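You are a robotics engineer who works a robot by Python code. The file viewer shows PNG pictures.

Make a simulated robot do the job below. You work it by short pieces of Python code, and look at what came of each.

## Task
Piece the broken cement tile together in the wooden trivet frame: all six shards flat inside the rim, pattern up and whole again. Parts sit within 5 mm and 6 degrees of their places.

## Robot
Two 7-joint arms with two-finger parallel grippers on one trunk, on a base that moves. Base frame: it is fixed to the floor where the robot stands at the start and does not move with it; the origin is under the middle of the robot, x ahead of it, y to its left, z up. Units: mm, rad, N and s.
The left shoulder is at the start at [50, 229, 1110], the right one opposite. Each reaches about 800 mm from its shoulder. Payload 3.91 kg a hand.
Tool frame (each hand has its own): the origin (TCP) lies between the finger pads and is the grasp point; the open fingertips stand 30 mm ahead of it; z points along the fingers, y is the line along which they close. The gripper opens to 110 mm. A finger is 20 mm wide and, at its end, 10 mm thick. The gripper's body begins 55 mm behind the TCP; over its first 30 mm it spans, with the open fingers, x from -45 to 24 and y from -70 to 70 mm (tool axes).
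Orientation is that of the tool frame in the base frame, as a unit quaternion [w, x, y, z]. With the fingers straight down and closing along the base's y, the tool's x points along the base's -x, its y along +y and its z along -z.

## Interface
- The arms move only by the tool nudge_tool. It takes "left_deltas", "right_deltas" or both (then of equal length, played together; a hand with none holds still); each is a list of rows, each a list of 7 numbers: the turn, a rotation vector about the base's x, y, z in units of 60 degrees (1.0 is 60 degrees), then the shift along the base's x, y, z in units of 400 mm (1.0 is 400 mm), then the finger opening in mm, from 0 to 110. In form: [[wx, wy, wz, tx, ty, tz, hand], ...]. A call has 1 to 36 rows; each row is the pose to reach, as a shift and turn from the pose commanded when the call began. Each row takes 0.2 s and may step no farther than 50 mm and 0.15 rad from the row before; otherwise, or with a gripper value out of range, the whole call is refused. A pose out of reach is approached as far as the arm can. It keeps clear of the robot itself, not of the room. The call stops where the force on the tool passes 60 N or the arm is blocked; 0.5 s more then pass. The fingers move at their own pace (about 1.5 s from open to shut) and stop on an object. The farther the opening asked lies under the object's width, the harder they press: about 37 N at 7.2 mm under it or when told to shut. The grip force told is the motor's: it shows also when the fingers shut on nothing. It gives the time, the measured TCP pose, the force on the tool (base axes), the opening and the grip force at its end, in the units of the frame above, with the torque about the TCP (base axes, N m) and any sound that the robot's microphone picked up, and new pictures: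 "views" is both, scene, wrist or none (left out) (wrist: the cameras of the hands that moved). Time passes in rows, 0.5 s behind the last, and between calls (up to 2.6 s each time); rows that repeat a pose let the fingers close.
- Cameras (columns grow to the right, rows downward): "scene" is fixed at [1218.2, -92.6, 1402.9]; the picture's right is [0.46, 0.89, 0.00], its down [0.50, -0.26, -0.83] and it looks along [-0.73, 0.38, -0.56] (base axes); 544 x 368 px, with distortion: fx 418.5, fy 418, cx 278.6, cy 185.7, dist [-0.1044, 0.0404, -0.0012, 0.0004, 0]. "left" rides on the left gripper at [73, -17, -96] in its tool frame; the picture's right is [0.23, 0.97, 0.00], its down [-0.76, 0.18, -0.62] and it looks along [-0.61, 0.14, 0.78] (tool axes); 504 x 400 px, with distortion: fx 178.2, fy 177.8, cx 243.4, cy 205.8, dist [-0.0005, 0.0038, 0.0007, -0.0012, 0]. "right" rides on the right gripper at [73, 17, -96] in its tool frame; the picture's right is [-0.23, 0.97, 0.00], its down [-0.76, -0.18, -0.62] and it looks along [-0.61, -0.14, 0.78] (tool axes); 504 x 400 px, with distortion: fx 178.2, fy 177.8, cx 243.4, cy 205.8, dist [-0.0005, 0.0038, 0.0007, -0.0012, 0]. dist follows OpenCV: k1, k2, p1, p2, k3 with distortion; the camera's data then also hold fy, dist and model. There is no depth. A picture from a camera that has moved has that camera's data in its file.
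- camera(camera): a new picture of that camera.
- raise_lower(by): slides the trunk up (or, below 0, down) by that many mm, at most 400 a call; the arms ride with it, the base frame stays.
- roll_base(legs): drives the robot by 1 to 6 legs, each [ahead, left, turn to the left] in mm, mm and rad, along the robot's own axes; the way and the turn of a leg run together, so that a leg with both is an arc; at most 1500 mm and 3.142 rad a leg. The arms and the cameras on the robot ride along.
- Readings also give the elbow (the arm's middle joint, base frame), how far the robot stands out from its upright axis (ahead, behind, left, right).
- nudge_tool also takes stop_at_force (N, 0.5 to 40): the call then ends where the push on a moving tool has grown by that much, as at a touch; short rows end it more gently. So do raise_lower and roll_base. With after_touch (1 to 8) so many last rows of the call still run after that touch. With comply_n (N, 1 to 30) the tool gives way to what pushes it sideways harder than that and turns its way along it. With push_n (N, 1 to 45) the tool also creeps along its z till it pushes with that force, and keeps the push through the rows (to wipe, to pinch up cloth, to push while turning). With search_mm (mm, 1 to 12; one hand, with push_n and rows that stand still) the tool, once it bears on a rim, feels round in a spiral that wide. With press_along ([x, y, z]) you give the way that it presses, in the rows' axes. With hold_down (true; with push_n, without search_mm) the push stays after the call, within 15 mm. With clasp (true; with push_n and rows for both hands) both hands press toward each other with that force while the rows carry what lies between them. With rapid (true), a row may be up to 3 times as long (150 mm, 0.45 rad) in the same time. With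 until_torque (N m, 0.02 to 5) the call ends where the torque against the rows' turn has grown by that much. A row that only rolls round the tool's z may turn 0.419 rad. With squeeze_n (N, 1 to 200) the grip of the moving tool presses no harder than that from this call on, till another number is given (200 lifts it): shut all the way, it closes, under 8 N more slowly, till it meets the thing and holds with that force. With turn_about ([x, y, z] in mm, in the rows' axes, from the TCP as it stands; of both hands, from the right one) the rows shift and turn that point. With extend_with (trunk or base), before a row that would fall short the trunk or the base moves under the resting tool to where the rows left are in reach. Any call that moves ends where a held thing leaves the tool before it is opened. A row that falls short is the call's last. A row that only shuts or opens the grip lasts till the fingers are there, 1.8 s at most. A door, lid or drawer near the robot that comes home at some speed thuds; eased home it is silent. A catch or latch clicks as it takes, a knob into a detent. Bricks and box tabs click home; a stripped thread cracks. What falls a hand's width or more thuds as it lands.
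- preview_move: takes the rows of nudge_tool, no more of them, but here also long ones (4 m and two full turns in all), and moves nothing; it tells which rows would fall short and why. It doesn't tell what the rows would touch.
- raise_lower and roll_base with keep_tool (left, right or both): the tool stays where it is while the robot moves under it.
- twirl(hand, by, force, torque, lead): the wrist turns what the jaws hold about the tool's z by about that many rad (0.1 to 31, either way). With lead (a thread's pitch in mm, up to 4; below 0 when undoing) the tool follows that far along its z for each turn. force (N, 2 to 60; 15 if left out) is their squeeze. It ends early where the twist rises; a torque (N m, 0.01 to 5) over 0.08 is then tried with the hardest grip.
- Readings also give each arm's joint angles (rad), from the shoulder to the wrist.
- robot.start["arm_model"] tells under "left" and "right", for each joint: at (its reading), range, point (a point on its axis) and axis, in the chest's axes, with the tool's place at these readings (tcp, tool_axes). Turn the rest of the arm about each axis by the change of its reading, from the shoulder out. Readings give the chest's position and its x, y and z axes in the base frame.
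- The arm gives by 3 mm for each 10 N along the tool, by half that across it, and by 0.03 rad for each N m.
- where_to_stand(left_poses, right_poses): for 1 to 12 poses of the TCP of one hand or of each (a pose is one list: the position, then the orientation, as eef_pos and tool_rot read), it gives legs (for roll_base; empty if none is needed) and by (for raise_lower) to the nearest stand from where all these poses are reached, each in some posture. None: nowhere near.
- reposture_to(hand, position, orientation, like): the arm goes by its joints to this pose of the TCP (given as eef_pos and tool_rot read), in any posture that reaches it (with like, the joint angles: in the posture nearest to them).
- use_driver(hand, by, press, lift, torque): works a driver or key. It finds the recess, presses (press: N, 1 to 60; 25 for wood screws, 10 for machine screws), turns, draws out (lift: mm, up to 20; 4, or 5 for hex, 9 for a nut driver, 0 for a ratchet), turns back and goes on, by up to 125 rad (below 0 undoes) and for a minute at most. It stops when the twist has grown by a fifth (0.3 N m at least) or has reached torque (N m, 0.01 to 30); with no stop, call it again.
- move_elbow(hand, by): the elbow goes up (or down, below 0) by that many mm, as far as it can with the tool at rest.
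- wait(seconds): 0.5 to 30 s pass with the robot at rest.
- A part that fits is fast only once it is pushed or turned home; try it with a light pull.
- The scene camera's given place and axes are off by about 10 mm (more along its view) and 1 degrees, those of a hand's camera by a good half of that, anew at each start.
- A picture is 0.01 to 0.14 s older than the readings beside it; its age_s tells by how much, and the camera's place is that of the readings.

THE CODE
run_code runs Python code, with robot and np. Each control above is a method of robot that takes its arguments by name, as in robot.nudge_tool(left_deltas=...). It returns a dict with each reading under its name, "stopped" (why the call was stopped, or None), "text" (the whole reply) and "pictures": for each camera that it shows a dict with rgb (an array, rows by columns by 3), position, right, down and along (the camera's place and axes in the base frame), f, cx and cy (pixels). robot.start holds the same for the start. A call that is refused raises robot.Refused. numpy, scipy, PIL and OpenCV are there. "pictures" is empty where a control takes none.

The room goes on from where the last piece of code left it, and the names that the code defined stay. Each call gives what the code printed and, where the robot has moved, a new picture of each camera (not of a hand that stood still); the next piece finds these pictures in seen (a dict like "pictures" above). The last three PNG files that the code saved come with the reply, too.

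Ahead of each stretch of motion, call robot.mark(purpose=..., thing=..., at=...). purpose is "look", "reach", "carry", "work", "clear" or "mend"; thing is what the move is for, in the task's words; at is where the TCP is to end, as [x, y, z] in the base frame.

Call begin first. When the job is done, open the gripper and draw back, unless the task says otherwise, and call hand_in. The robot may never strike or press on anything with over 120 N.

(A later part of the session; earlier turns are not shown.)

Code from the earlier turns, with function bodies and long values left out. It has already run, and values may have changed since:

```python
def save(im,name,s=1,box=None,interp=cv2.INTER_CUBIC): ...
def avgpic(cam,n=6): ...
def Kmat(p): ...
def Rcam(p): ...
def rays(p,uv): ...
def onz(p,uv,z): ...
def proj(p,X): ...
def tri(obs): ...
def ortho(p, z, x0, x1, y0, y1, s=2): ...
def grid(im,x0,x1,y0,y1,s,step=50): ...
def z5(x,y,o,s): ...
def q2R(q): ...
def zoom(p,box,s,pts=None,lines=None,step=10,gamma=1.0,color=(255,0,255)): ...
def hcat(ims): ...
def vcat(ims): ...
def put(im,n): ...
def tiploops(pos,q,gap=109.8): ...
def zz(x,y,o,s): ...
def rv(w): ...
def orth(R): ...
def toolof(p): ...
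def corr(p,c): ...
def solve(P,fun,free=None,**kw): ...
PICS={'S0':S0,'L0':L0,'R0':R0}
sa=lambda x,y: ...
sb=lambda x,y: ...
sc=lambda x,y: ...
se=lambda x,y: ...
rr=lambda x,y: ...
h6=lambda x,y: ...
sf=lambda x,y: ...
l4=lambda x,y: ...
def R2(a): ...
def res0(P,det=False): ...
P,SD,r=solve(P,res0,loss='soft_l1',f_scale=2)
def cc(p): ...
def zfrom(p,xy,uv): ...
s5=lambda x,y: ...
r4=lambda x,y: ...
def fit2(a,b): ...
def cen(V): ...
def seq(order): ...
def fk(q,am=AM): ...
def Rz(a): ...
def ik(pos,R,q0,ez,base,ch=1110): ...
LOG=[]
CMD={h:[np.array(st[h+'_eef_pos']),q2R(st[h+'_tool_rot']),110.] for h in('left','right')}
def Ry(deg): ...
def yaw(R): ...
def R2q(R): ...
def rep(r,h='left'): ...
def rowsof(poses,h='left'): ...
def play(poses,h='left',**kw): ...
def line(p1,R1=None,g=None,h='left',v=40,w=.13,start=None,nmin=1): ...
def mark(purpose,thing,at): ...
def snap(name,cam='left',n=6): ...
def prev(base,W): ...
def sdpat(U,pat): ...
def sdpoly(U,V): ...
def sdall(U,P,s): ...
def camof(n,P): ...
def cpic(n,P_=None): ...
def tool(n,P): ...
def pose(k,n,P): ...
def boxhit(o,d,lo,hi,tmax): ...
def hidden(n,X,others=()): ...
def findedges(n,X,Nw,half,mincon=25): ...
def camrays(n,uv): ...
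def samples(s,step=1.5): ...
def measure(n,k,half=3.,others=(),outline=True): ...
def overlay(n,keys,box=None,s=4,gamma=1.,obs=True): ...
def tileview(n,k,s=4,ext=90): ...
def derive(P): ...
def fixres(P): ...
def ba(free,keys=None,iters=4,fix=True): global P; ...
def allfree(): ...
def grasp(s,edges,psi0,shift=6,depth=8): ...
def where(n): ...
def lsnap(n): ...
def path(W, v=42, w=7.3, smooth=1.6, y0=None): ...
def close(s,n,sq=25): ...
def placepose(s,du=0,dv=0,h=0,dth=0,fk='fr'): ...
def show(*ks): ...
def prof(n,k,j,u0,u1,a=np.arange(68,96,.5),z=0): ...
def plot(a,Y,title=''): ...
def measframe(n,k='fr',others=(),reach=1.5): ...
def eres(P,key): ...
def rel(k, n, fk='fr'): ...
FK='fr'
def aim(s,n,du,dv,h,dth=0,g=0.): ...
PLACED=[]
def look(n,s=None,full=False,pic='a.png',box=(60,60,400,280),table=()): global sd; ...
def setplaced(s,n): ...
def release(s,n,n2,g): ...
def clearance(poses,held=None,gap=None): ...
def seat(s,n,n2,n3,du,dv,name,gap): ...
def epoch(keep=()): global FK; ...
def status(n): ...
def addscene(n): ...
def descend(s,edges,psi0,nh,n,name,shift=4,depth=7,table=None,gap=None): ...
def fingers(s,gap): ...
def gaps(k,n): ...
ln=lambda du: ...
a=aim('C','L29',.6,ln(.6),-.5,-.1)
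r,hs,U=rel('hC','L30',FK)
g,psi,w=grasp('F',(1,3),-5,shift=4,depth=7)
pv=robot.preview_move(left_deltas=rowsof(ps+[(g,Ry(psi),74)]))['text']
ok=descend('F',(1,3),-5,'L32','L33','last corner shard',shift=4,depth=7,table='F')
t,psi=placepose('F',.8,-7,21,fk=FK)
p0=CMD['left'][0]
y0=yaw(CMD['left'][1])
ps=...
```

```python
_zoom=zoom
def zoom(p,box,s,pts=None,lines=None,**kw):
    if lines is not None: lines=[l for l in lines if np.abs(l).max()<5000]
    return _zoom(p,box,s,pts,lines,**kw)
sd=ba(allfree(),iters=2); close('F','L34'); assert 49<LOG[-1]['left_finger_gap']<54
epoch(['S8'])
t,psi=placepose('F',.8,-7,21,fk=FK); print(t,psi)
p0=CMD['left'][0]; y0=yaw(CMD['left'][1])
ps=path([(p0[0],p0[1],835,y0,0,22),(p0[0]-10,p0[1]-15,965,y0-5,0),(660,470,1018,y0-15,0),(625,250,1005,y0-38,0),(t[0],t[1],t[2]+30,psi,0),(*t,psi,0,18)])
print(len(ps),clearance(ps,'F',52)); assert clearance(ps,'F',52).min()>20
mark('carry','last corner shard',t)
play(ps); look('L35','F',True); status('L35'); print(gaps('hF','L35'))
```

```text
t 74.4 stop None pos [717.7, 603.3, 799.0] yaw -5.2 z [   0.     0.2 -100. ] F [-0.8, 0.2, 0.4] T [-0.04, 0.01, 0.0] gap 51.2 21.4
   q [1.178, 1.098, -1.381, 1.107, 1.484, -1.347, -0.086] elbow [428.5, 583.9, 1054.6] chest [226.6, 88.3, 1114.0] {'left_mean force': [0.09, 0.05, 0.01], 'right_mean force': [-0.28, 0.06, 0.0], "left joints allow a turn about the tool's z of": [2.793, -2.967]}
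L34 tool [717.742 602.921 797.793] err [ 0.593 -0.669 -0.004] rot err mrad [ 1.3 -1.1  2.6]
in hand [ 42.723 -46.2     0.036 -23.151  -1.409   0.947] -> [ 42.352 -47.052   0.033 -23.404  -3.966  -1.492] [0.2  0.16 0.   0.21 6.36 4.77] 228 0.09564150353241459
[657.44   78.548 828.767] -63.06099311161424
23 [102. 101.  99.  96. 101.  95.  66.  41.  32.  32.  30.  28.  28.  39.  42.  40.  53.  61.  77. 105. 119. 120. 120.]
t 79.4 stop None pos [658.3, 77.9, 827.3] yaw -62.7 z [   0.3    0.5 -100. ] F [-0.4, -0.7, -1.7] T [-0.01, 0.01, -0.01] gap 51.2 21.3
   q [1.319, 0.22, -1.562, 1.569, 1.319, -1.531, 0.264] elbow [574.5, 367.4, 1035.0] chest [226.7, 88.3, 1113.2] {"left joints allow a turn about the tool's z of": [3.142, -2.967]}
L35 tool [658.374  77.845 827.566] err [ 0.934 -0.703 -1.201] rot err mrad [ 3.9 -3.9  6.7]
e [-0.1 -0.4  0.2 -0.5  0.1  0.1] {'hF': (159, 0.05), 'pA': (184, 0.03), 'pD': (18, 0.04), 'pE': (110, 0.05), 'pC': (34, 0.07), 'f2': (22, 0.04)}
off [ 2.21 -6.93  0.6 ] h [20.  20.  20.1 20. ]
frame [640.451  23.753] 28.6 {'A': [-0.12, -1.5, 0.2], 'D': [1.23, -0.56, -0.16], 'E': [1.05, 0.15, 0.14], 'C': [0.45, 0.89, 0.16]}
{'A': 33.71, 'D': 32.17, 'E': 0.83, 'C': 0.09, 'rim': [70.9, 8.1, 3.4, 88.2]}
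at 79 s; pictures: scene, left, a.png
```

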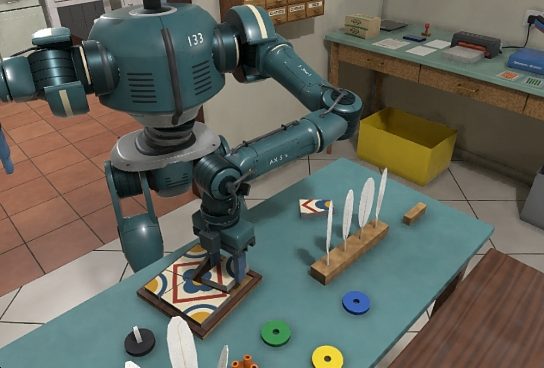

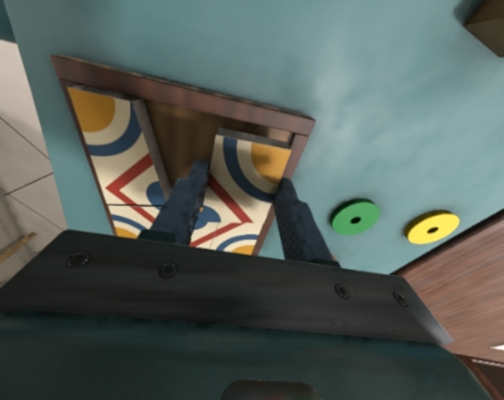

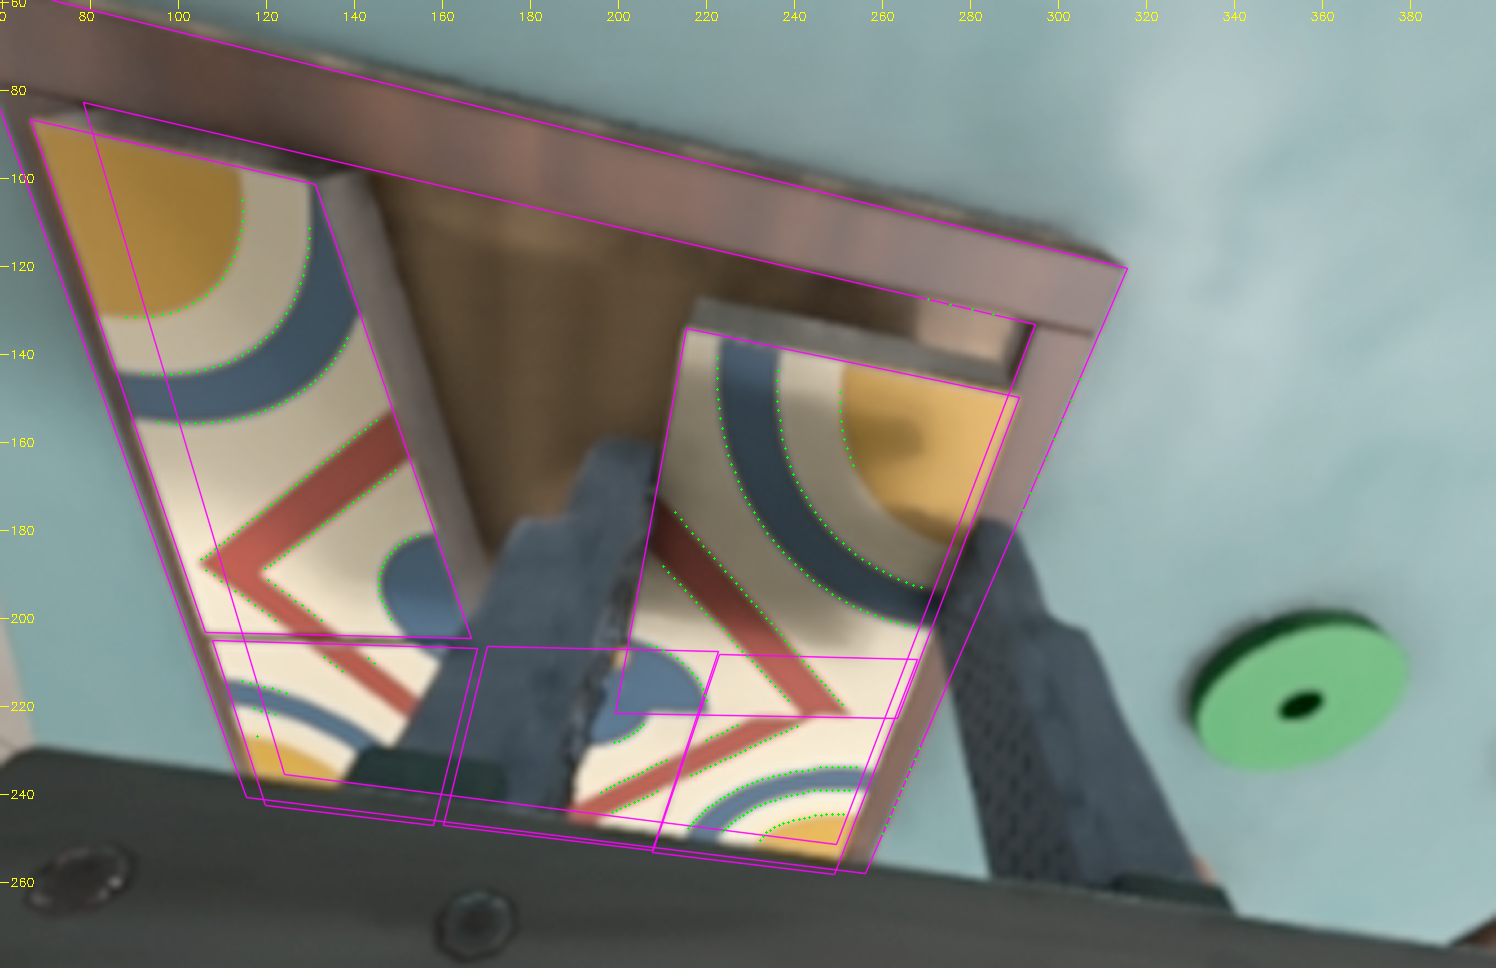

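```python
a=aim('F','L35',.35,-5.5,2.3,.1)
mark('carry','last corner shard',a[0])
play([aim('F','L35',.1,-7,17.5,.1),aim('F','L35',.2,-6.7,9,.1),a],stop_at_force=6); look('L36','F',True); print(gaps('hF','L36'))
r,hs,U=rel('hF','L36',FK)
if LOG[-1]['stopped'] is None and hs.max()<3.8: seat('F','L36','L37','L38',-.3,.9,'last corner shard',62)
status('L36')
```

```text
t 80.7 stop None pos [657.5, 81.1, 810.6] yaw -63.3 z [   0.2    0.3 -100. ] F [-0.1, 0.7, -1.7] T [0.01, -0.01, 0.0] gap 51.2 21.6
   q [1.292, 0.223, -1.58, 1.557, 1.295, -1.503, 0.239] elbow [571.2, 364.2, 1026.4] chest [226.7, 88.4, 1113.2] {"left joints allow a turn about the tool's z of": [3.142, -3.142]}
L36 tool [658.851  80.431 810.665] err [ 1.015 -0.441 -0.364] rot err mrad [ 4.7 -2.8  1.1]
e [-0.3 -0.4  0.2 -0.5 -0.  -0.3] {'hF': (159, 0.05), 'pA': (183, 0.04), 'pD': (6, 0.04), 'pE': (88, 0.05), 'pC': (21, 0.05), 'f2': (13, 0.06)}
off [ 0.12 -5.54 -0.23] h [3.2 3.3 3.2 3.2]
{'A': 34.99, 'D': 32.53, 'E': 2.57, 'C': 2.21, 'rim': [73.4, 6.8, 1.5, 89.0]}
t 81.5 stop None pos [663.4, 84.0, 808.3] yaw -63.3 z [   0.     0.4 -100. ] F [-0.2, 0.2, 0.4] T [0.04, 0.02, -0.04] gap 51.2 21.3
   q [1.288, 0.229, -1.58, 1.539, 1.293, -1.496, 0.218] elbow [572.2, 367.3, 1028.0] chest [226.6, 88.4, 1113.3] {"left joints allow a turn about the tool's z of": [3.142, -3.142]}
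L37 tool [663.886  83.794 808.764] err [ 0.605 -0.521  1.472] rot err mrad [ 3.  -2.9 -2.3]
e [-0.3 -0.4 -0.8  0.5  0.4 -0.4] {'hF': (160, 0.05), 'pA': (183, 0.04), 'pE': (75, 0.05), 'pC': (12, 0.06), 'f2': (14, 0.06)}
off [-0.5   0.31 -0.2 ] h [0.1 0.2 0.2 0.1]
t 82.0 stop None pos [663.3, 84.0, 808.3] yaw -63.1 z [  -0.1    0.6 -100. ] F [0.0, -0.5, -1.3] T [-0.01, -0.01, 0.0] gap 62.5 0.0
   q [1.286, 0.229, -1.578, 1.539, 1.293, -1.496, 0.223] elbow [572.2, 367.3, 1028.0] chest [226.6, 88.3, 1113.2] {'left_mean force': [0.15, 0.09, -0.44], 'right_mean force': [0.16, 0.08, -0.08], "left joints allow a turn about the tool's z of": [3.142, -3.142]}
L38 tool [663.07   83.038 808.37 ] err [-0.212 -1.277  1.078] rot err mrad [ 2.4 -2.3  1.9]
e [ 0.5  0.4 -0.4  0.4  0.9  0.3] {'pA': (179, 0.04), 'pE': (75, 0.05), 'pC': (16, 0.04), 'pF': (160, 0.08), 'f2': (19, 0.05)}
e [ 0.3  0.2 -0.5  0.8  0.   0.5] {'pA': (179, 0.04), 'pE': (75, 0.04), 'pC': (16, 0.05), 'pF': (160, 0.04), 'f2': (18, 0.06)}
A [-0.07 -1.49  0.27]
D [ 1.37 -0.53 -0.29]
E [1.   0.18 0.15]
C [0.52 0.81 0.23]
F [-0.34  0.3   0.11]
frame [640.511  23.874] 28.56 {'A': [-0.07, -1.49, 0.27], 'D': [1.37, -0.53, -0.29], 'E': [1.0, 0.18, 0.15], 'C': [0.52, 0.81, 0.23], 'F': [-0.34, 0.3, 0.11]}
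at 82 s; pictures: scene, left, a.png
```

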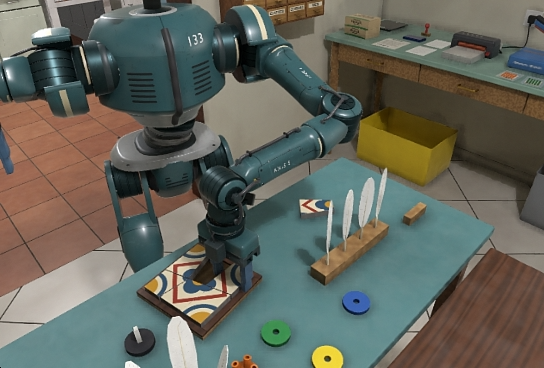

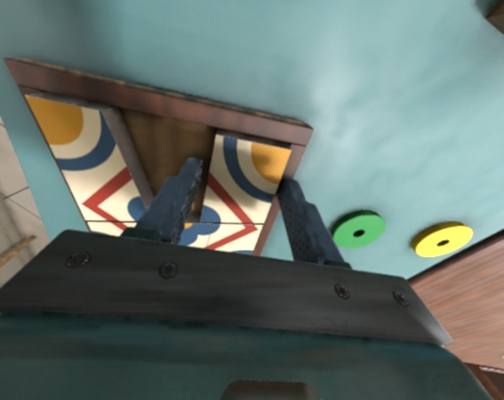

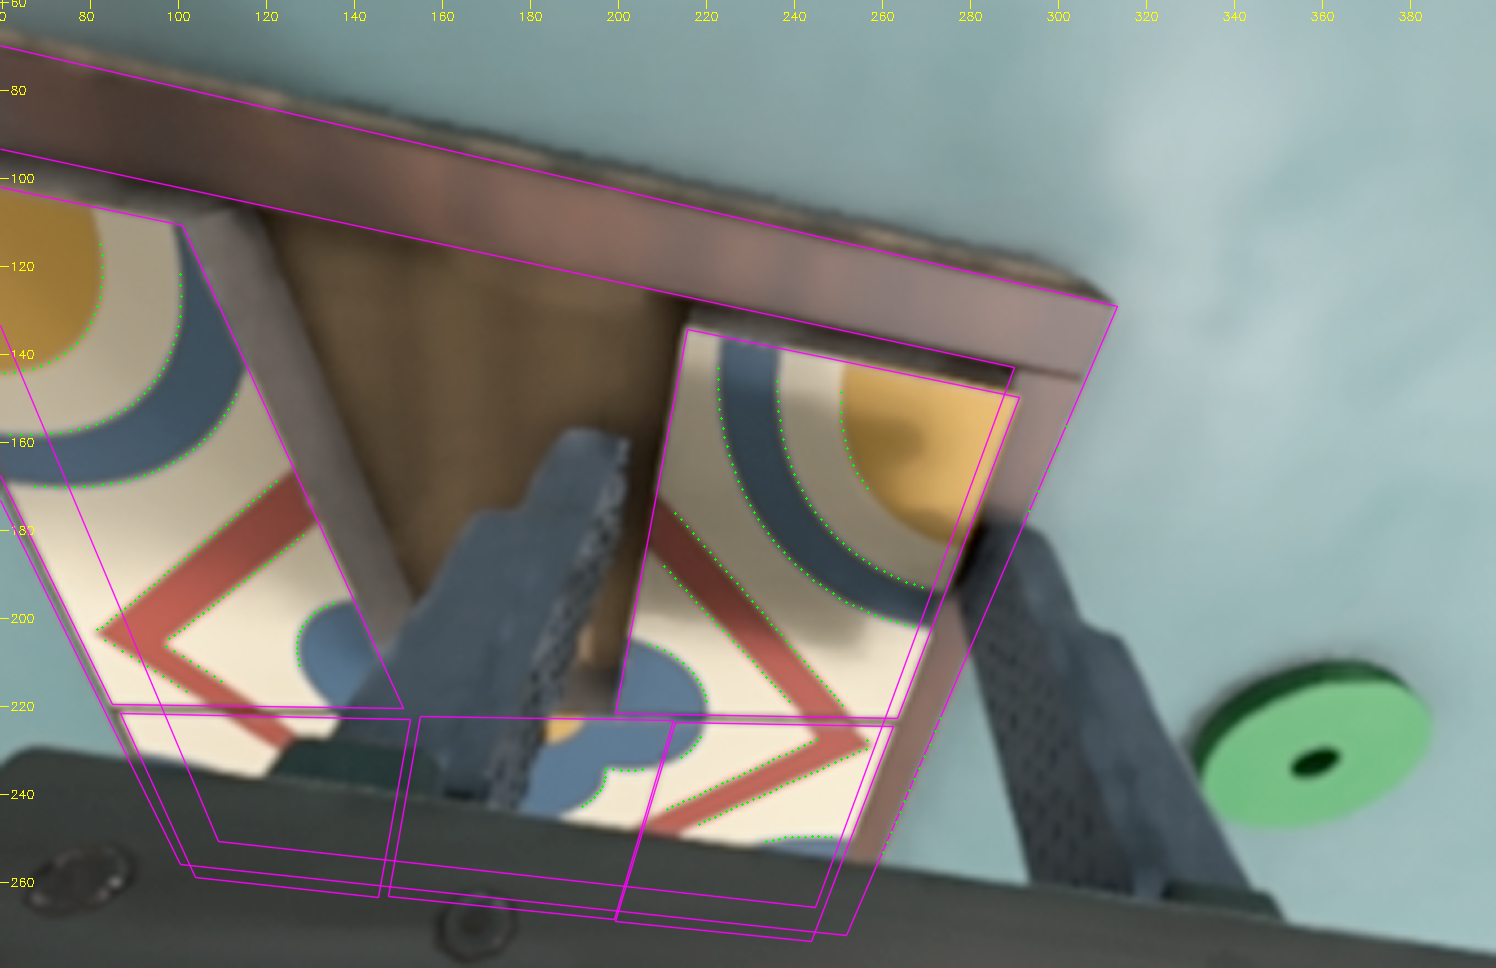

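```python
g,psi,w=grasp('B',(0,2),-20,shift=2,depth=6); print(g,psi,w)
p0=CMD['left'][0]; y0=yaw(CMD['left'][1])
ps=path([(*p0[:2],842,y0,62,20),(565,200,875,y0+22,102),(g[0],g[1],855,psi,102)])
print(len(ps),clearance(ps)); assert clearance(ps).min()>20
pv=robot.preview_move(left_deltas=rowsof(ps+[(g,Ry(psi),102)]))['text']; print(pv); assert pv.startswith('every')
mark('reach','last shard, the middle wedge',ps[-1][0])
play(ps); look('L39',None,False,table='B'); snap('S9','scene'); addscene('S9'); sd=ba(allfree(),iters=2); status('L38')
put(overlay('L39',['tB'],(0,0,504,300),3),'a.png');put(overlay('S9',['p'+a for a in PLACED]+[FK],None,7),'b.png')
```

```text
edge 0 len 60.6 finger centre at 29.3
 edge 2 len 37.5 finger centre at 20.9
[521.708 357.938 798.669] -19.766795917622744 81.12283372871694
11 [111. 111.  92.  70.  68.  68.  76.  79.  80.  79.  82.]
every row is in reach
t 84.7 stop None pos [519.5, 357.0, 854.4] yaw -19.3 z [  -0.3    0.5 -100. ] F [-0.2, 0.3, -0.2] T [0.01, -0.01, -0.04] gap 102.4 0.1
   q [1.222, 1.321, -1.492, 2.409, 1.319, -1.466, 0.759] elbow [373.0, 609.9, 1080.8] chest [226.6, 88.4, 1114.1] {"left joints allow a turn about the tool's z of": [3.665, -2.269]}
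L39 tool [520.519 356.506 854.751] err [-1.189 -1.432 -0.249] rot err mrad [4.6 1.5 3. ]
e [ 0.4  0.2  0.2  0.3 -0.8 -0.5] {'tB': (229, 0.05)}
[170, 127, 162, 136, 170] 33
frame [640.485  23.793] 28.57 {'A': [-0.08, -1.49, 0.27], 'D': [1.26, -0.52, -0.15], 'E': [0.99, 0.19, 0.15], 'C': [0.47, 0.87, 0.25], 'F': [-0.31, 0.29, 0.11]}
at 85 s; pictures: scene, left, a.png, b.png
```

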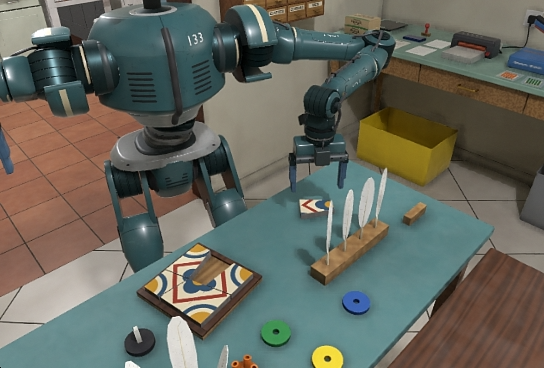

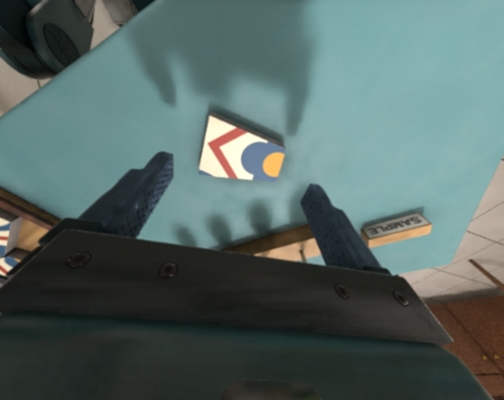

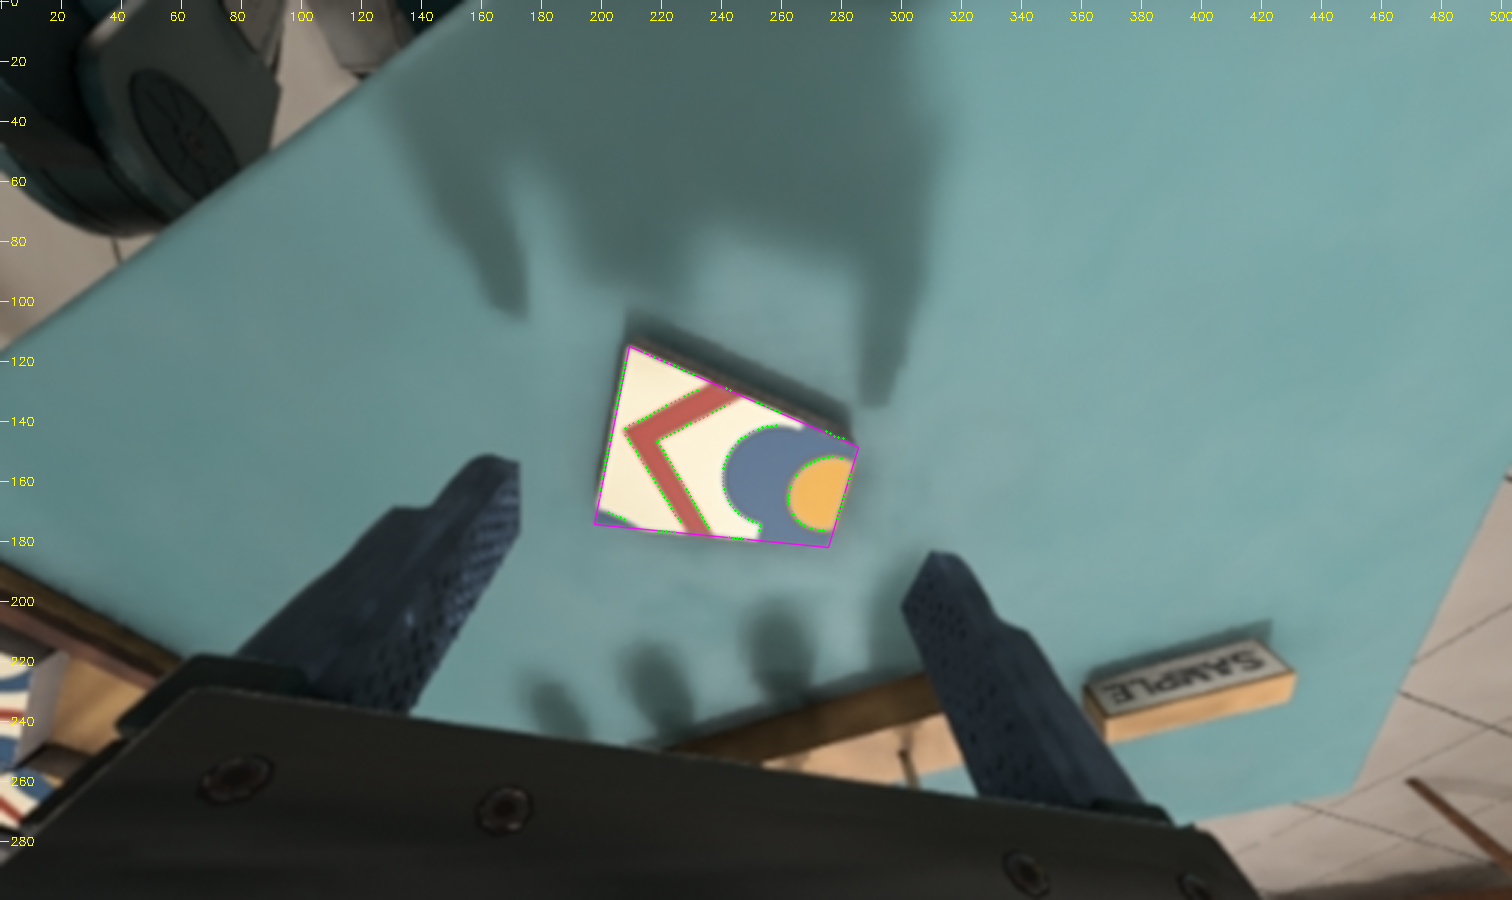

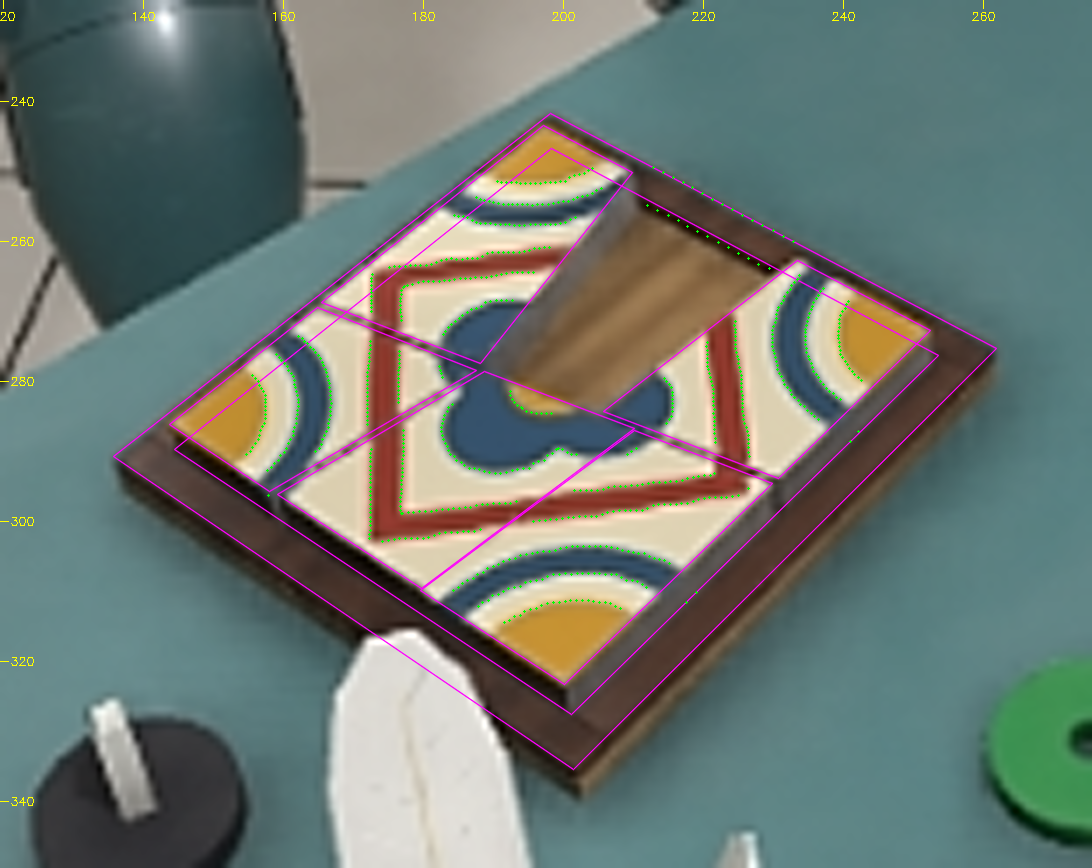

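```python
ok=descend('B',(0,2),-20,'L39','L40','last shard, the middle wedge',shift=6,depth=6,table='B'); print(ok)
if ok: sd=ba(allfree(),iters=2); close('B','L41'); print(fingers('B',81))
```

```text
edge 0 len 60.6 finger centre at 25.2
 edge 2 len 37.5 finger centre at 24.9
[517.9   359.27  798.655] -19.74849147374823 80.43046956381698
[84. 86. 86. 86.]
t 85.8 stop None pos [517.4, 359.9, 798.3] yaw -19.3 z [  -0.3    0.7 -100. ] F [0.1, 0.6, 0.7] T [0.01, 0.03, 0.01] gap 102.4 0.1
   q [1.089, 1.288, -1.573, 2.342, 1.143, -1.346, 0.764] elbow [372.1, 608.9, 1063.8] chest [226.6, 88.4, 1114.1] {"left joints allow a turn about the tool's z of": [3.84, -2.269]}
L40 tool [518.18  358.584 797.597] err [ 0.059 -1.074 -1.062] rot err mrad [6.8 2.  3.5]
e [-0.4  0.5  0.4  0.7 -0.4 -0.6] {'tB': (222, 0.04)}
hand - grasp [-0.126 -0.123 -0.632]
True
t 87.2 stop None pos [517.5, 359.9, 798.3] yaw -19.3 z [  -0.3    0.7 -100. ] F [-0.1, -0.2, 0.3] T [0.0, 0.03, 0.0] gap 79.5 20.8
   q [1.089, 1.288, -1.573, 2.342, 1.143, -1.346, 0.766] elbow [372.1, 608.9, 1063.8] chest [226.6, 88.3, 1114.1] {'left_mean force': [0.01, 0.03, -0.13], 'right_mean force': [-0.04, -0.11, -0.12], "left joints allow a turn about the tool's z of": [3.84, -2.269]}
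L41 tool [518.193 358.477 797.508] err [ 0.072 -1.181 -1.151] rot err mrad [6.7 1.8 3.5]
in hand [  5.224  34.972   1.482 -22.869  -5.734  -3.981] -> [  5.556  34.486   1.486 -23.204  -3.656   0.435] [0.19 0.05 0.   0.27 6.5  5.73] 191 0.10581181753783851
[array([[-76.037,   9.12 ],
       [-74.336, -10.807],
       [-84.3  , -11.658],
       [-86.001,   8.269]]), array([[ 4.669, 16.011],
       [ 6.37 , -3.916],
       [16.334, -3.065],
       [14.633, 16.862]])]
at 87 s; pictures: scene, left, a.png
```

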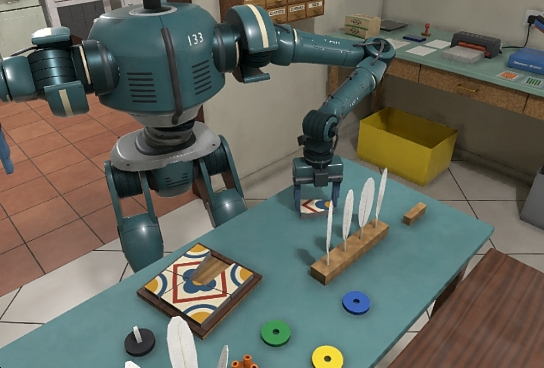

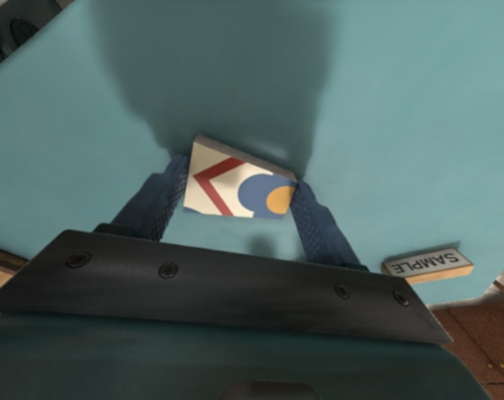

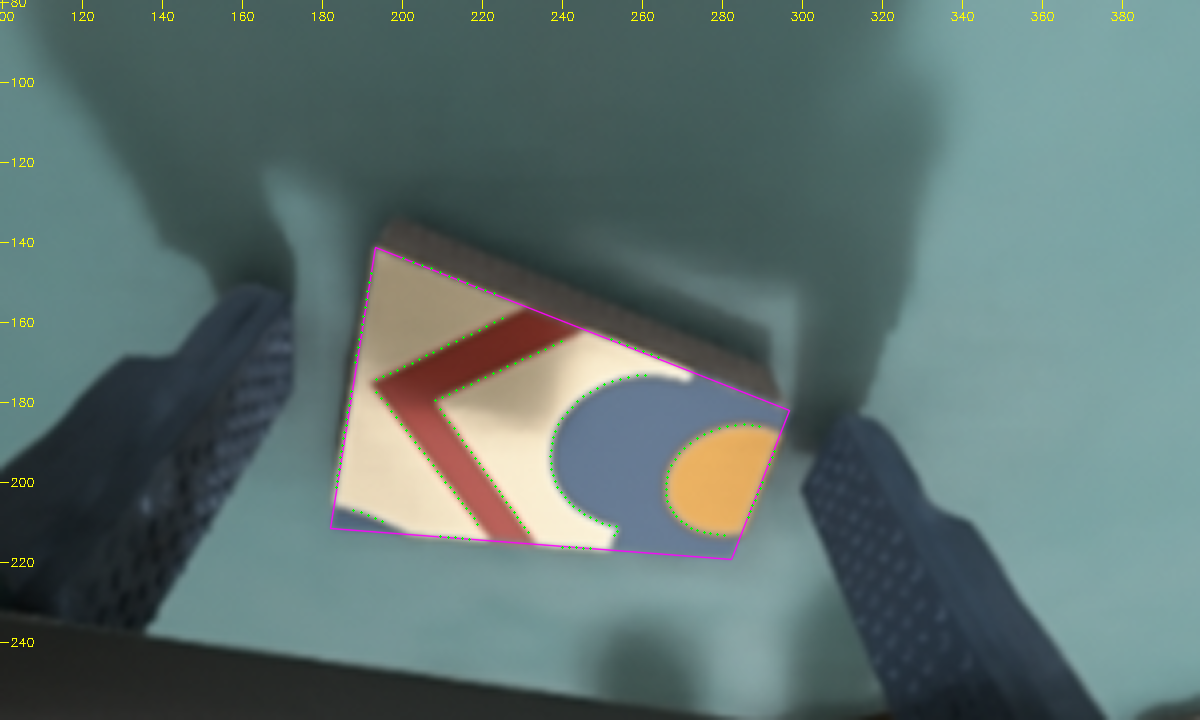

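```python
t,psi=placepose('B',-5,-1,21,fk=FK); print(t,psi)
p0=CMD['left'][0]; y0=yaw(CMD['left'][1])
ps=path([(p0[0],p0[1],830,y0-3,0,20),(550,200,852,y0-62,0),(t[0],t[1],t[2]+14,psi,0),(*t,psi,0,14)])
print(len(ps),clearance(ps,'B',80)); assert clearance(ps,'B',80).min()>20
mark('carry','last shard, the middle wedge',t)
play(ps); look('L42','B',True); status('L42'); print(gaps('hB','L42')); show('th','rim','hB')
```

```text
[622.854  59.539 828.615] -146.55297661468066
22 [ 90.  89.  87.  89.  86.  90.  89.  94.  95.  99.  96.  96. 101.  97.  80.  71.  73.  78.  81.  90.  95.  95.]
t 91.9 stop None pos [623.0, 58.8, 830.5] yaw -146.2 z [   0.4   -0.1 -100. ] F [0.6, 0.5, -1.7] T [0.01, -0.01, -0.01] gap 79.5 21.4
   q [1.358, 0.187, -1.628, 1.662, 1.347, -1.492, -1.061] elbow [575.9, 353.0, 1046.2] chest [226.6, 88.4, 1113.4] {"left joints allow a turn about the tool's z of": [1.92, -4.363]}
L42 tool [621.987  58.584 830.099] err [-0.867 -0.954  1.484] rot err mrad [-2.4 -6.5  4.9]
e [ 0.4 -0.5 -0.6 -1.   0.7 -0.6] {'hB': (158, 0.05), 'pA': (94, 0.05), 'pD': (36, 0.07), 'pE': (172, 0.05), 'pC': (83, 0.04), 'pF': (171, 0.04), 'f2': (49, 0.09)}
off [-3.68 -2.26  0.1 ] h [21.9 21.8 22.  22.1]
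frame [640.663  23.944] 28.7 {'A': [-0.26, -1.63, 0.15], 'D': [1.18, -0.78, -0.53], 'E': [1.16, -0.15, 0.02], 'C': [0.51, 0.52, 0.0], 'F': [-0.13, 0.13, 0.0]}
{'A': 0.98, 'D': 6.25, 'E': 15.22, 'C': 5.48, 'F': 3.51, 'rim': [70.6, 53.6, -2.3, 37.0]}
th 15.658 [0.17]
rim 5.127 [0.15]
hB [  5.535  34.534   1.485 -23.177  -3.153  -0.468] [0.2  0.13 0.   0.35 5.43 4.92]
at 92 s; pictures: scene, left, a.png
```

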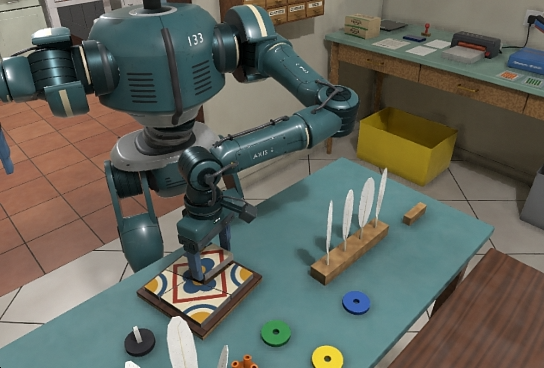

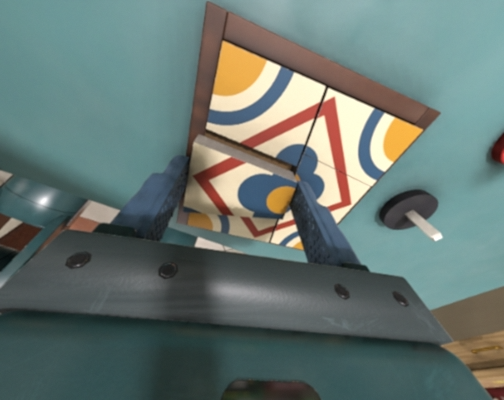

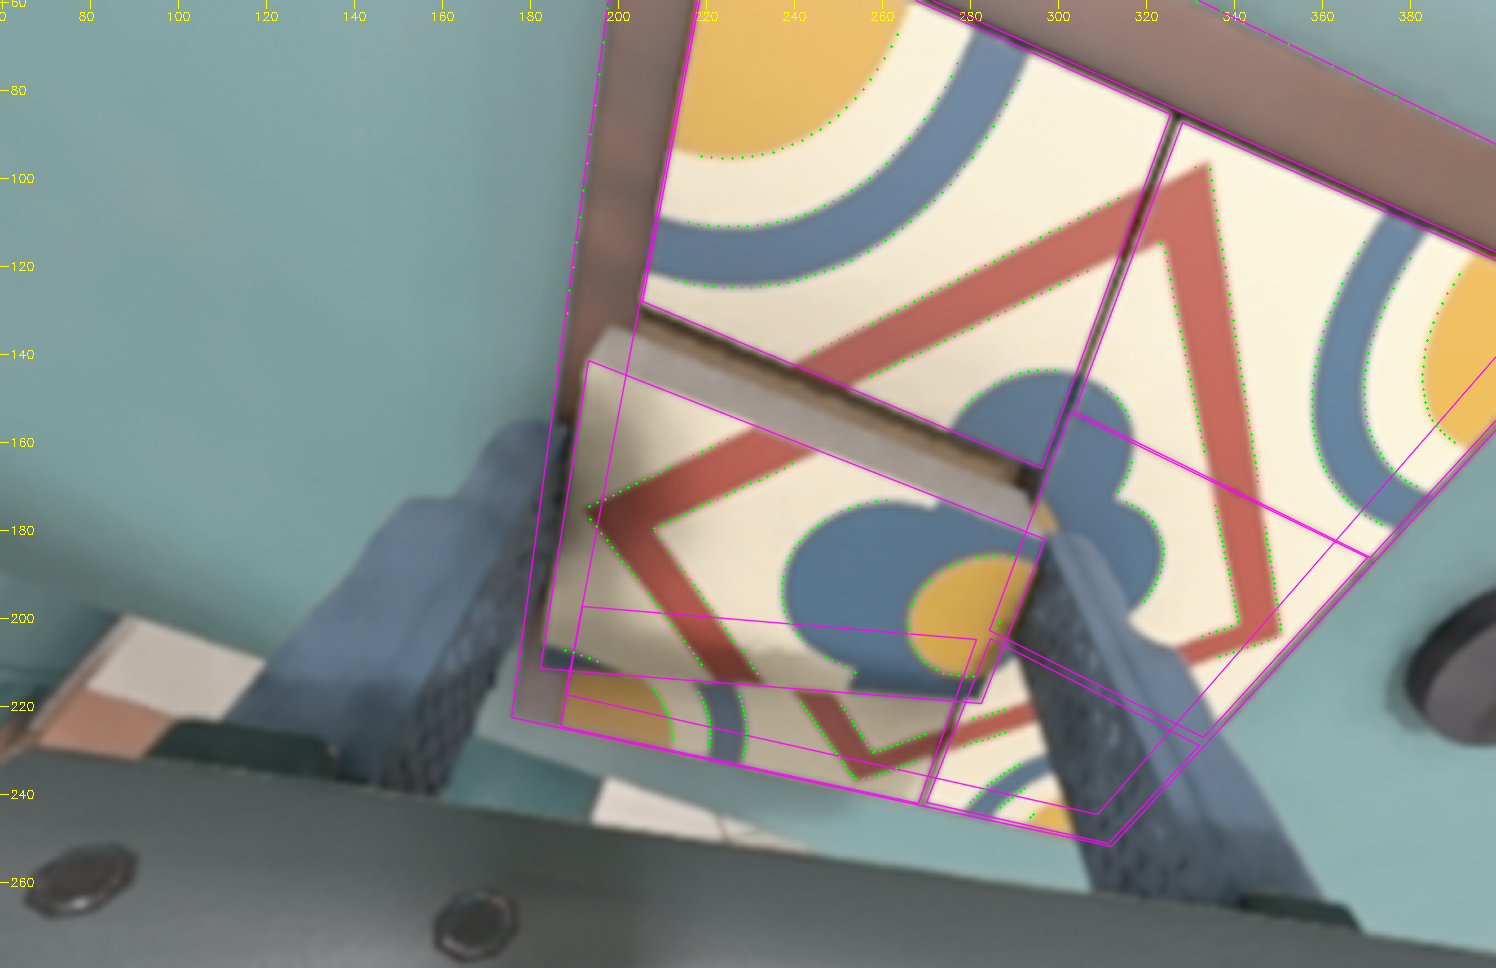

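```python
def aimB(n,du,dv,ho,al,g=0.):
    f=P[FK]; Rf=Rz(f[2]-np.pi/2); e=np.array([P['VB'][0,0],0,-P['th']])
    Rd=Rf@rv([0,-np.radians(al),0]); td=np.r_[f[:2],P['zf']-P['rim']]+Rf@[e[0]+du,dv,ho]-Rd@e
    t,R=pose('hB',n,P); tt,_=tool(n,P); p,Rc_,_=PICS[n]['cmd']; dR=Rd@R.T
    return (p+td+dR@(tt-t)-tt,dR@Rc_,g)
def stateB(n):
    f=P[FK]; Rf=Rz(f[2]-np.pi/2); o=np.r_[f[:2],P['zf']-P['rim']]; t,R=pose('hB',n,P); V=P['VB']
    X=(np.c_[V,np.full(4,-P['th'])]@R.T+t-o)@Rf; tt,Rt=tool(n,P); T=(np.array([[10,40.3,30],[-10,40.3,30]])@Rt.T+tt-o)@Rf
    print('bottom corners off',(X-np.c_[V,np.zeros(4)]).round(1).tolist(),'inner tip above tile',(T[:,2]-P['th']).round(1))
    print({a:round(float((-sdpoly(X[:,:2],rel('p'+a,n,FK)[2])).min(0).max()),2) for a in 'ACF'},'rim',(P['fr'][4]+X[:,0].min()).round(2))
stateB('L42')
a=aimB('L42',0,-.7,7,3)
mark('carry','last shard, the middle wedge',a[0])
play([aimB('L42',-3,-.9,17,1),aimB('L42',-1.5,-.8,11.5,2),a],stop_at_force=5); look('L43','B',True); stateB('L43')
```

```text
bottom corners off [[-3.7, -2.3, 21.9], [-3.6, -2.3, 21.8], [-3.6, -2.1, 22.0], [-3.7, -2.1, 22.1]] inner tip above tile [15.4 15.4]
{'A': 1.01, 'C': 5.43, 'F': 3.46} rim -2.23
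t 92.9 stop None pos [624.8, 58.5, 815.0] yaw -146.4 z [  2.3  -4.9 -99.9] F [0.2, -0.5, -1.2] T [0.0, 0.0, -0.01] gap 79.5 21.4
   q [1.342, 0.213, -1.656, 1.677, 1.311, -1.415, -1.065] elbow [574.3, 364.2, 1042.7] chest [226.6, 88.4, 1113.9] {"left joints allow a turn about the tool's z of": [1.92, -4.363]}
L43 tool [623.03   58.563 814.671] err [-2.048 -0.287 -0.96 ] rot err mrad [-4.9 -3.2  1.5]
e [ 0.8 -0.1  0.8  0.  -0.6  0.1] {'hB': (159, 0.05), 'pA': (165, 0.04), 'pD': (45, 0.04), 'pE': (171, 0.05), 'pC': (75, 0.05), 'pF': (171, 0.04), 'f2': (51, 0.08)}
off [-2.07 -0.61 -0.21] h [ 5.7  5.9 10.1  9.7]
bottom corners off [[-1.1, -0.5, 5.7], [-1.3, -0.5, 5.9], [-1.4, -0.8, 10.1], [-1.2, -0.8, 9.7]] inner tip above tile [3.2 3.3]
{'A': 1.83, 'C': 2.84, 'F': 1.68} rim 0.14
at 93 s; pictures: scene, left, a.png
```

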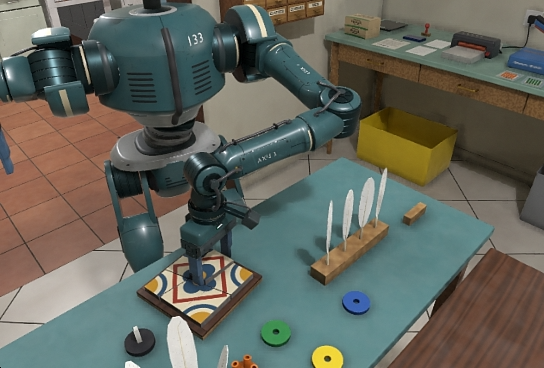

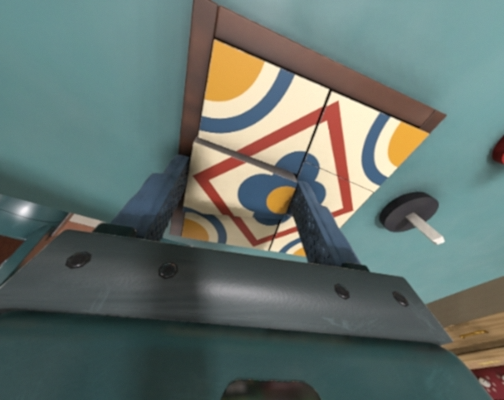

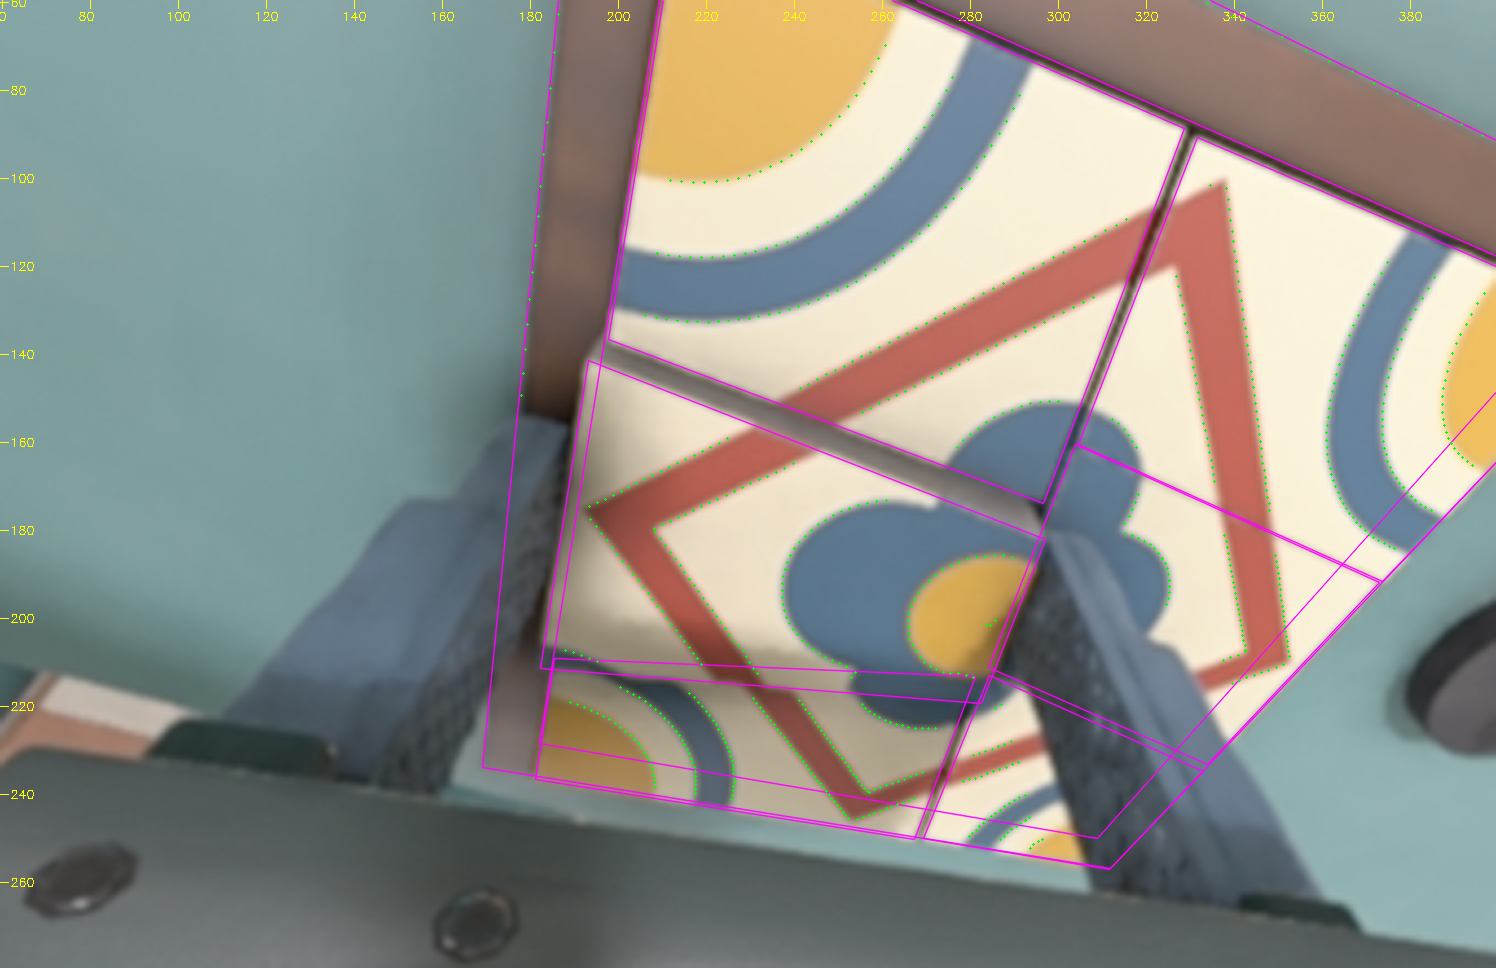

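```python
a=aimB('L43',.6,-.6,.3,5.8)
mark('carry','last shard, the middle wedge',a[0])
play([aimB('L43',.5,-.6,5.8,3.3),aimB('L43',.6,-.6,2.8,4.7),a],stop_at_force=5); look('L44','B',False); stateB('L44')
```

```text
t 94.0 stop None pos [625.0, 57.6, 811.8] yaw -146.2 z [  5.1  -9.1 -99.5] F [-0.2, -0.7, -1.3] T [0.03, -0.06, -0.03] gap 79.5 21.7
   q [1.328, 0.239, -1.655, 1.71, 1.271, -1.374, -1.047] elbow [573.6, 371.5, 1036.1] chest [226.7, 88.2, 1113.8] {"left joints allow a turn about the tool's z of": [1.92, -4.538]}
L44 tool [624.475  57.98  812.066] err [-0.437 -1.087  0.158] rot err mrad [-3.2 -1.9  1.8]
e [-0.5  0.1  0.6 -0.3  2.5  1.7] {'hB': (160, 0.06), 'pA': (176, 0.04), 'pD': (50, 0.07), 'pE': (172, 0.05), 'pC': (74, 0.04), 'pF': (171, 0.05), 'f2': (49, 0.12)}
off [-0.59 -0.88  0.13] h [1.4 1.6 9.6 8.9]
bottom corners off [[1.1, -1.0, 1.5], [1.2, -1.0, 1.7], [0.8, -0.8, 9.7], [0.7, -0.8, 8.9]] inner tip above tile [2.5 2.7]
{'A': 1.3, 'C': 0.85, 'F': 1.87} rim 2.54
at 94 s; pictures: scene, a.png
```

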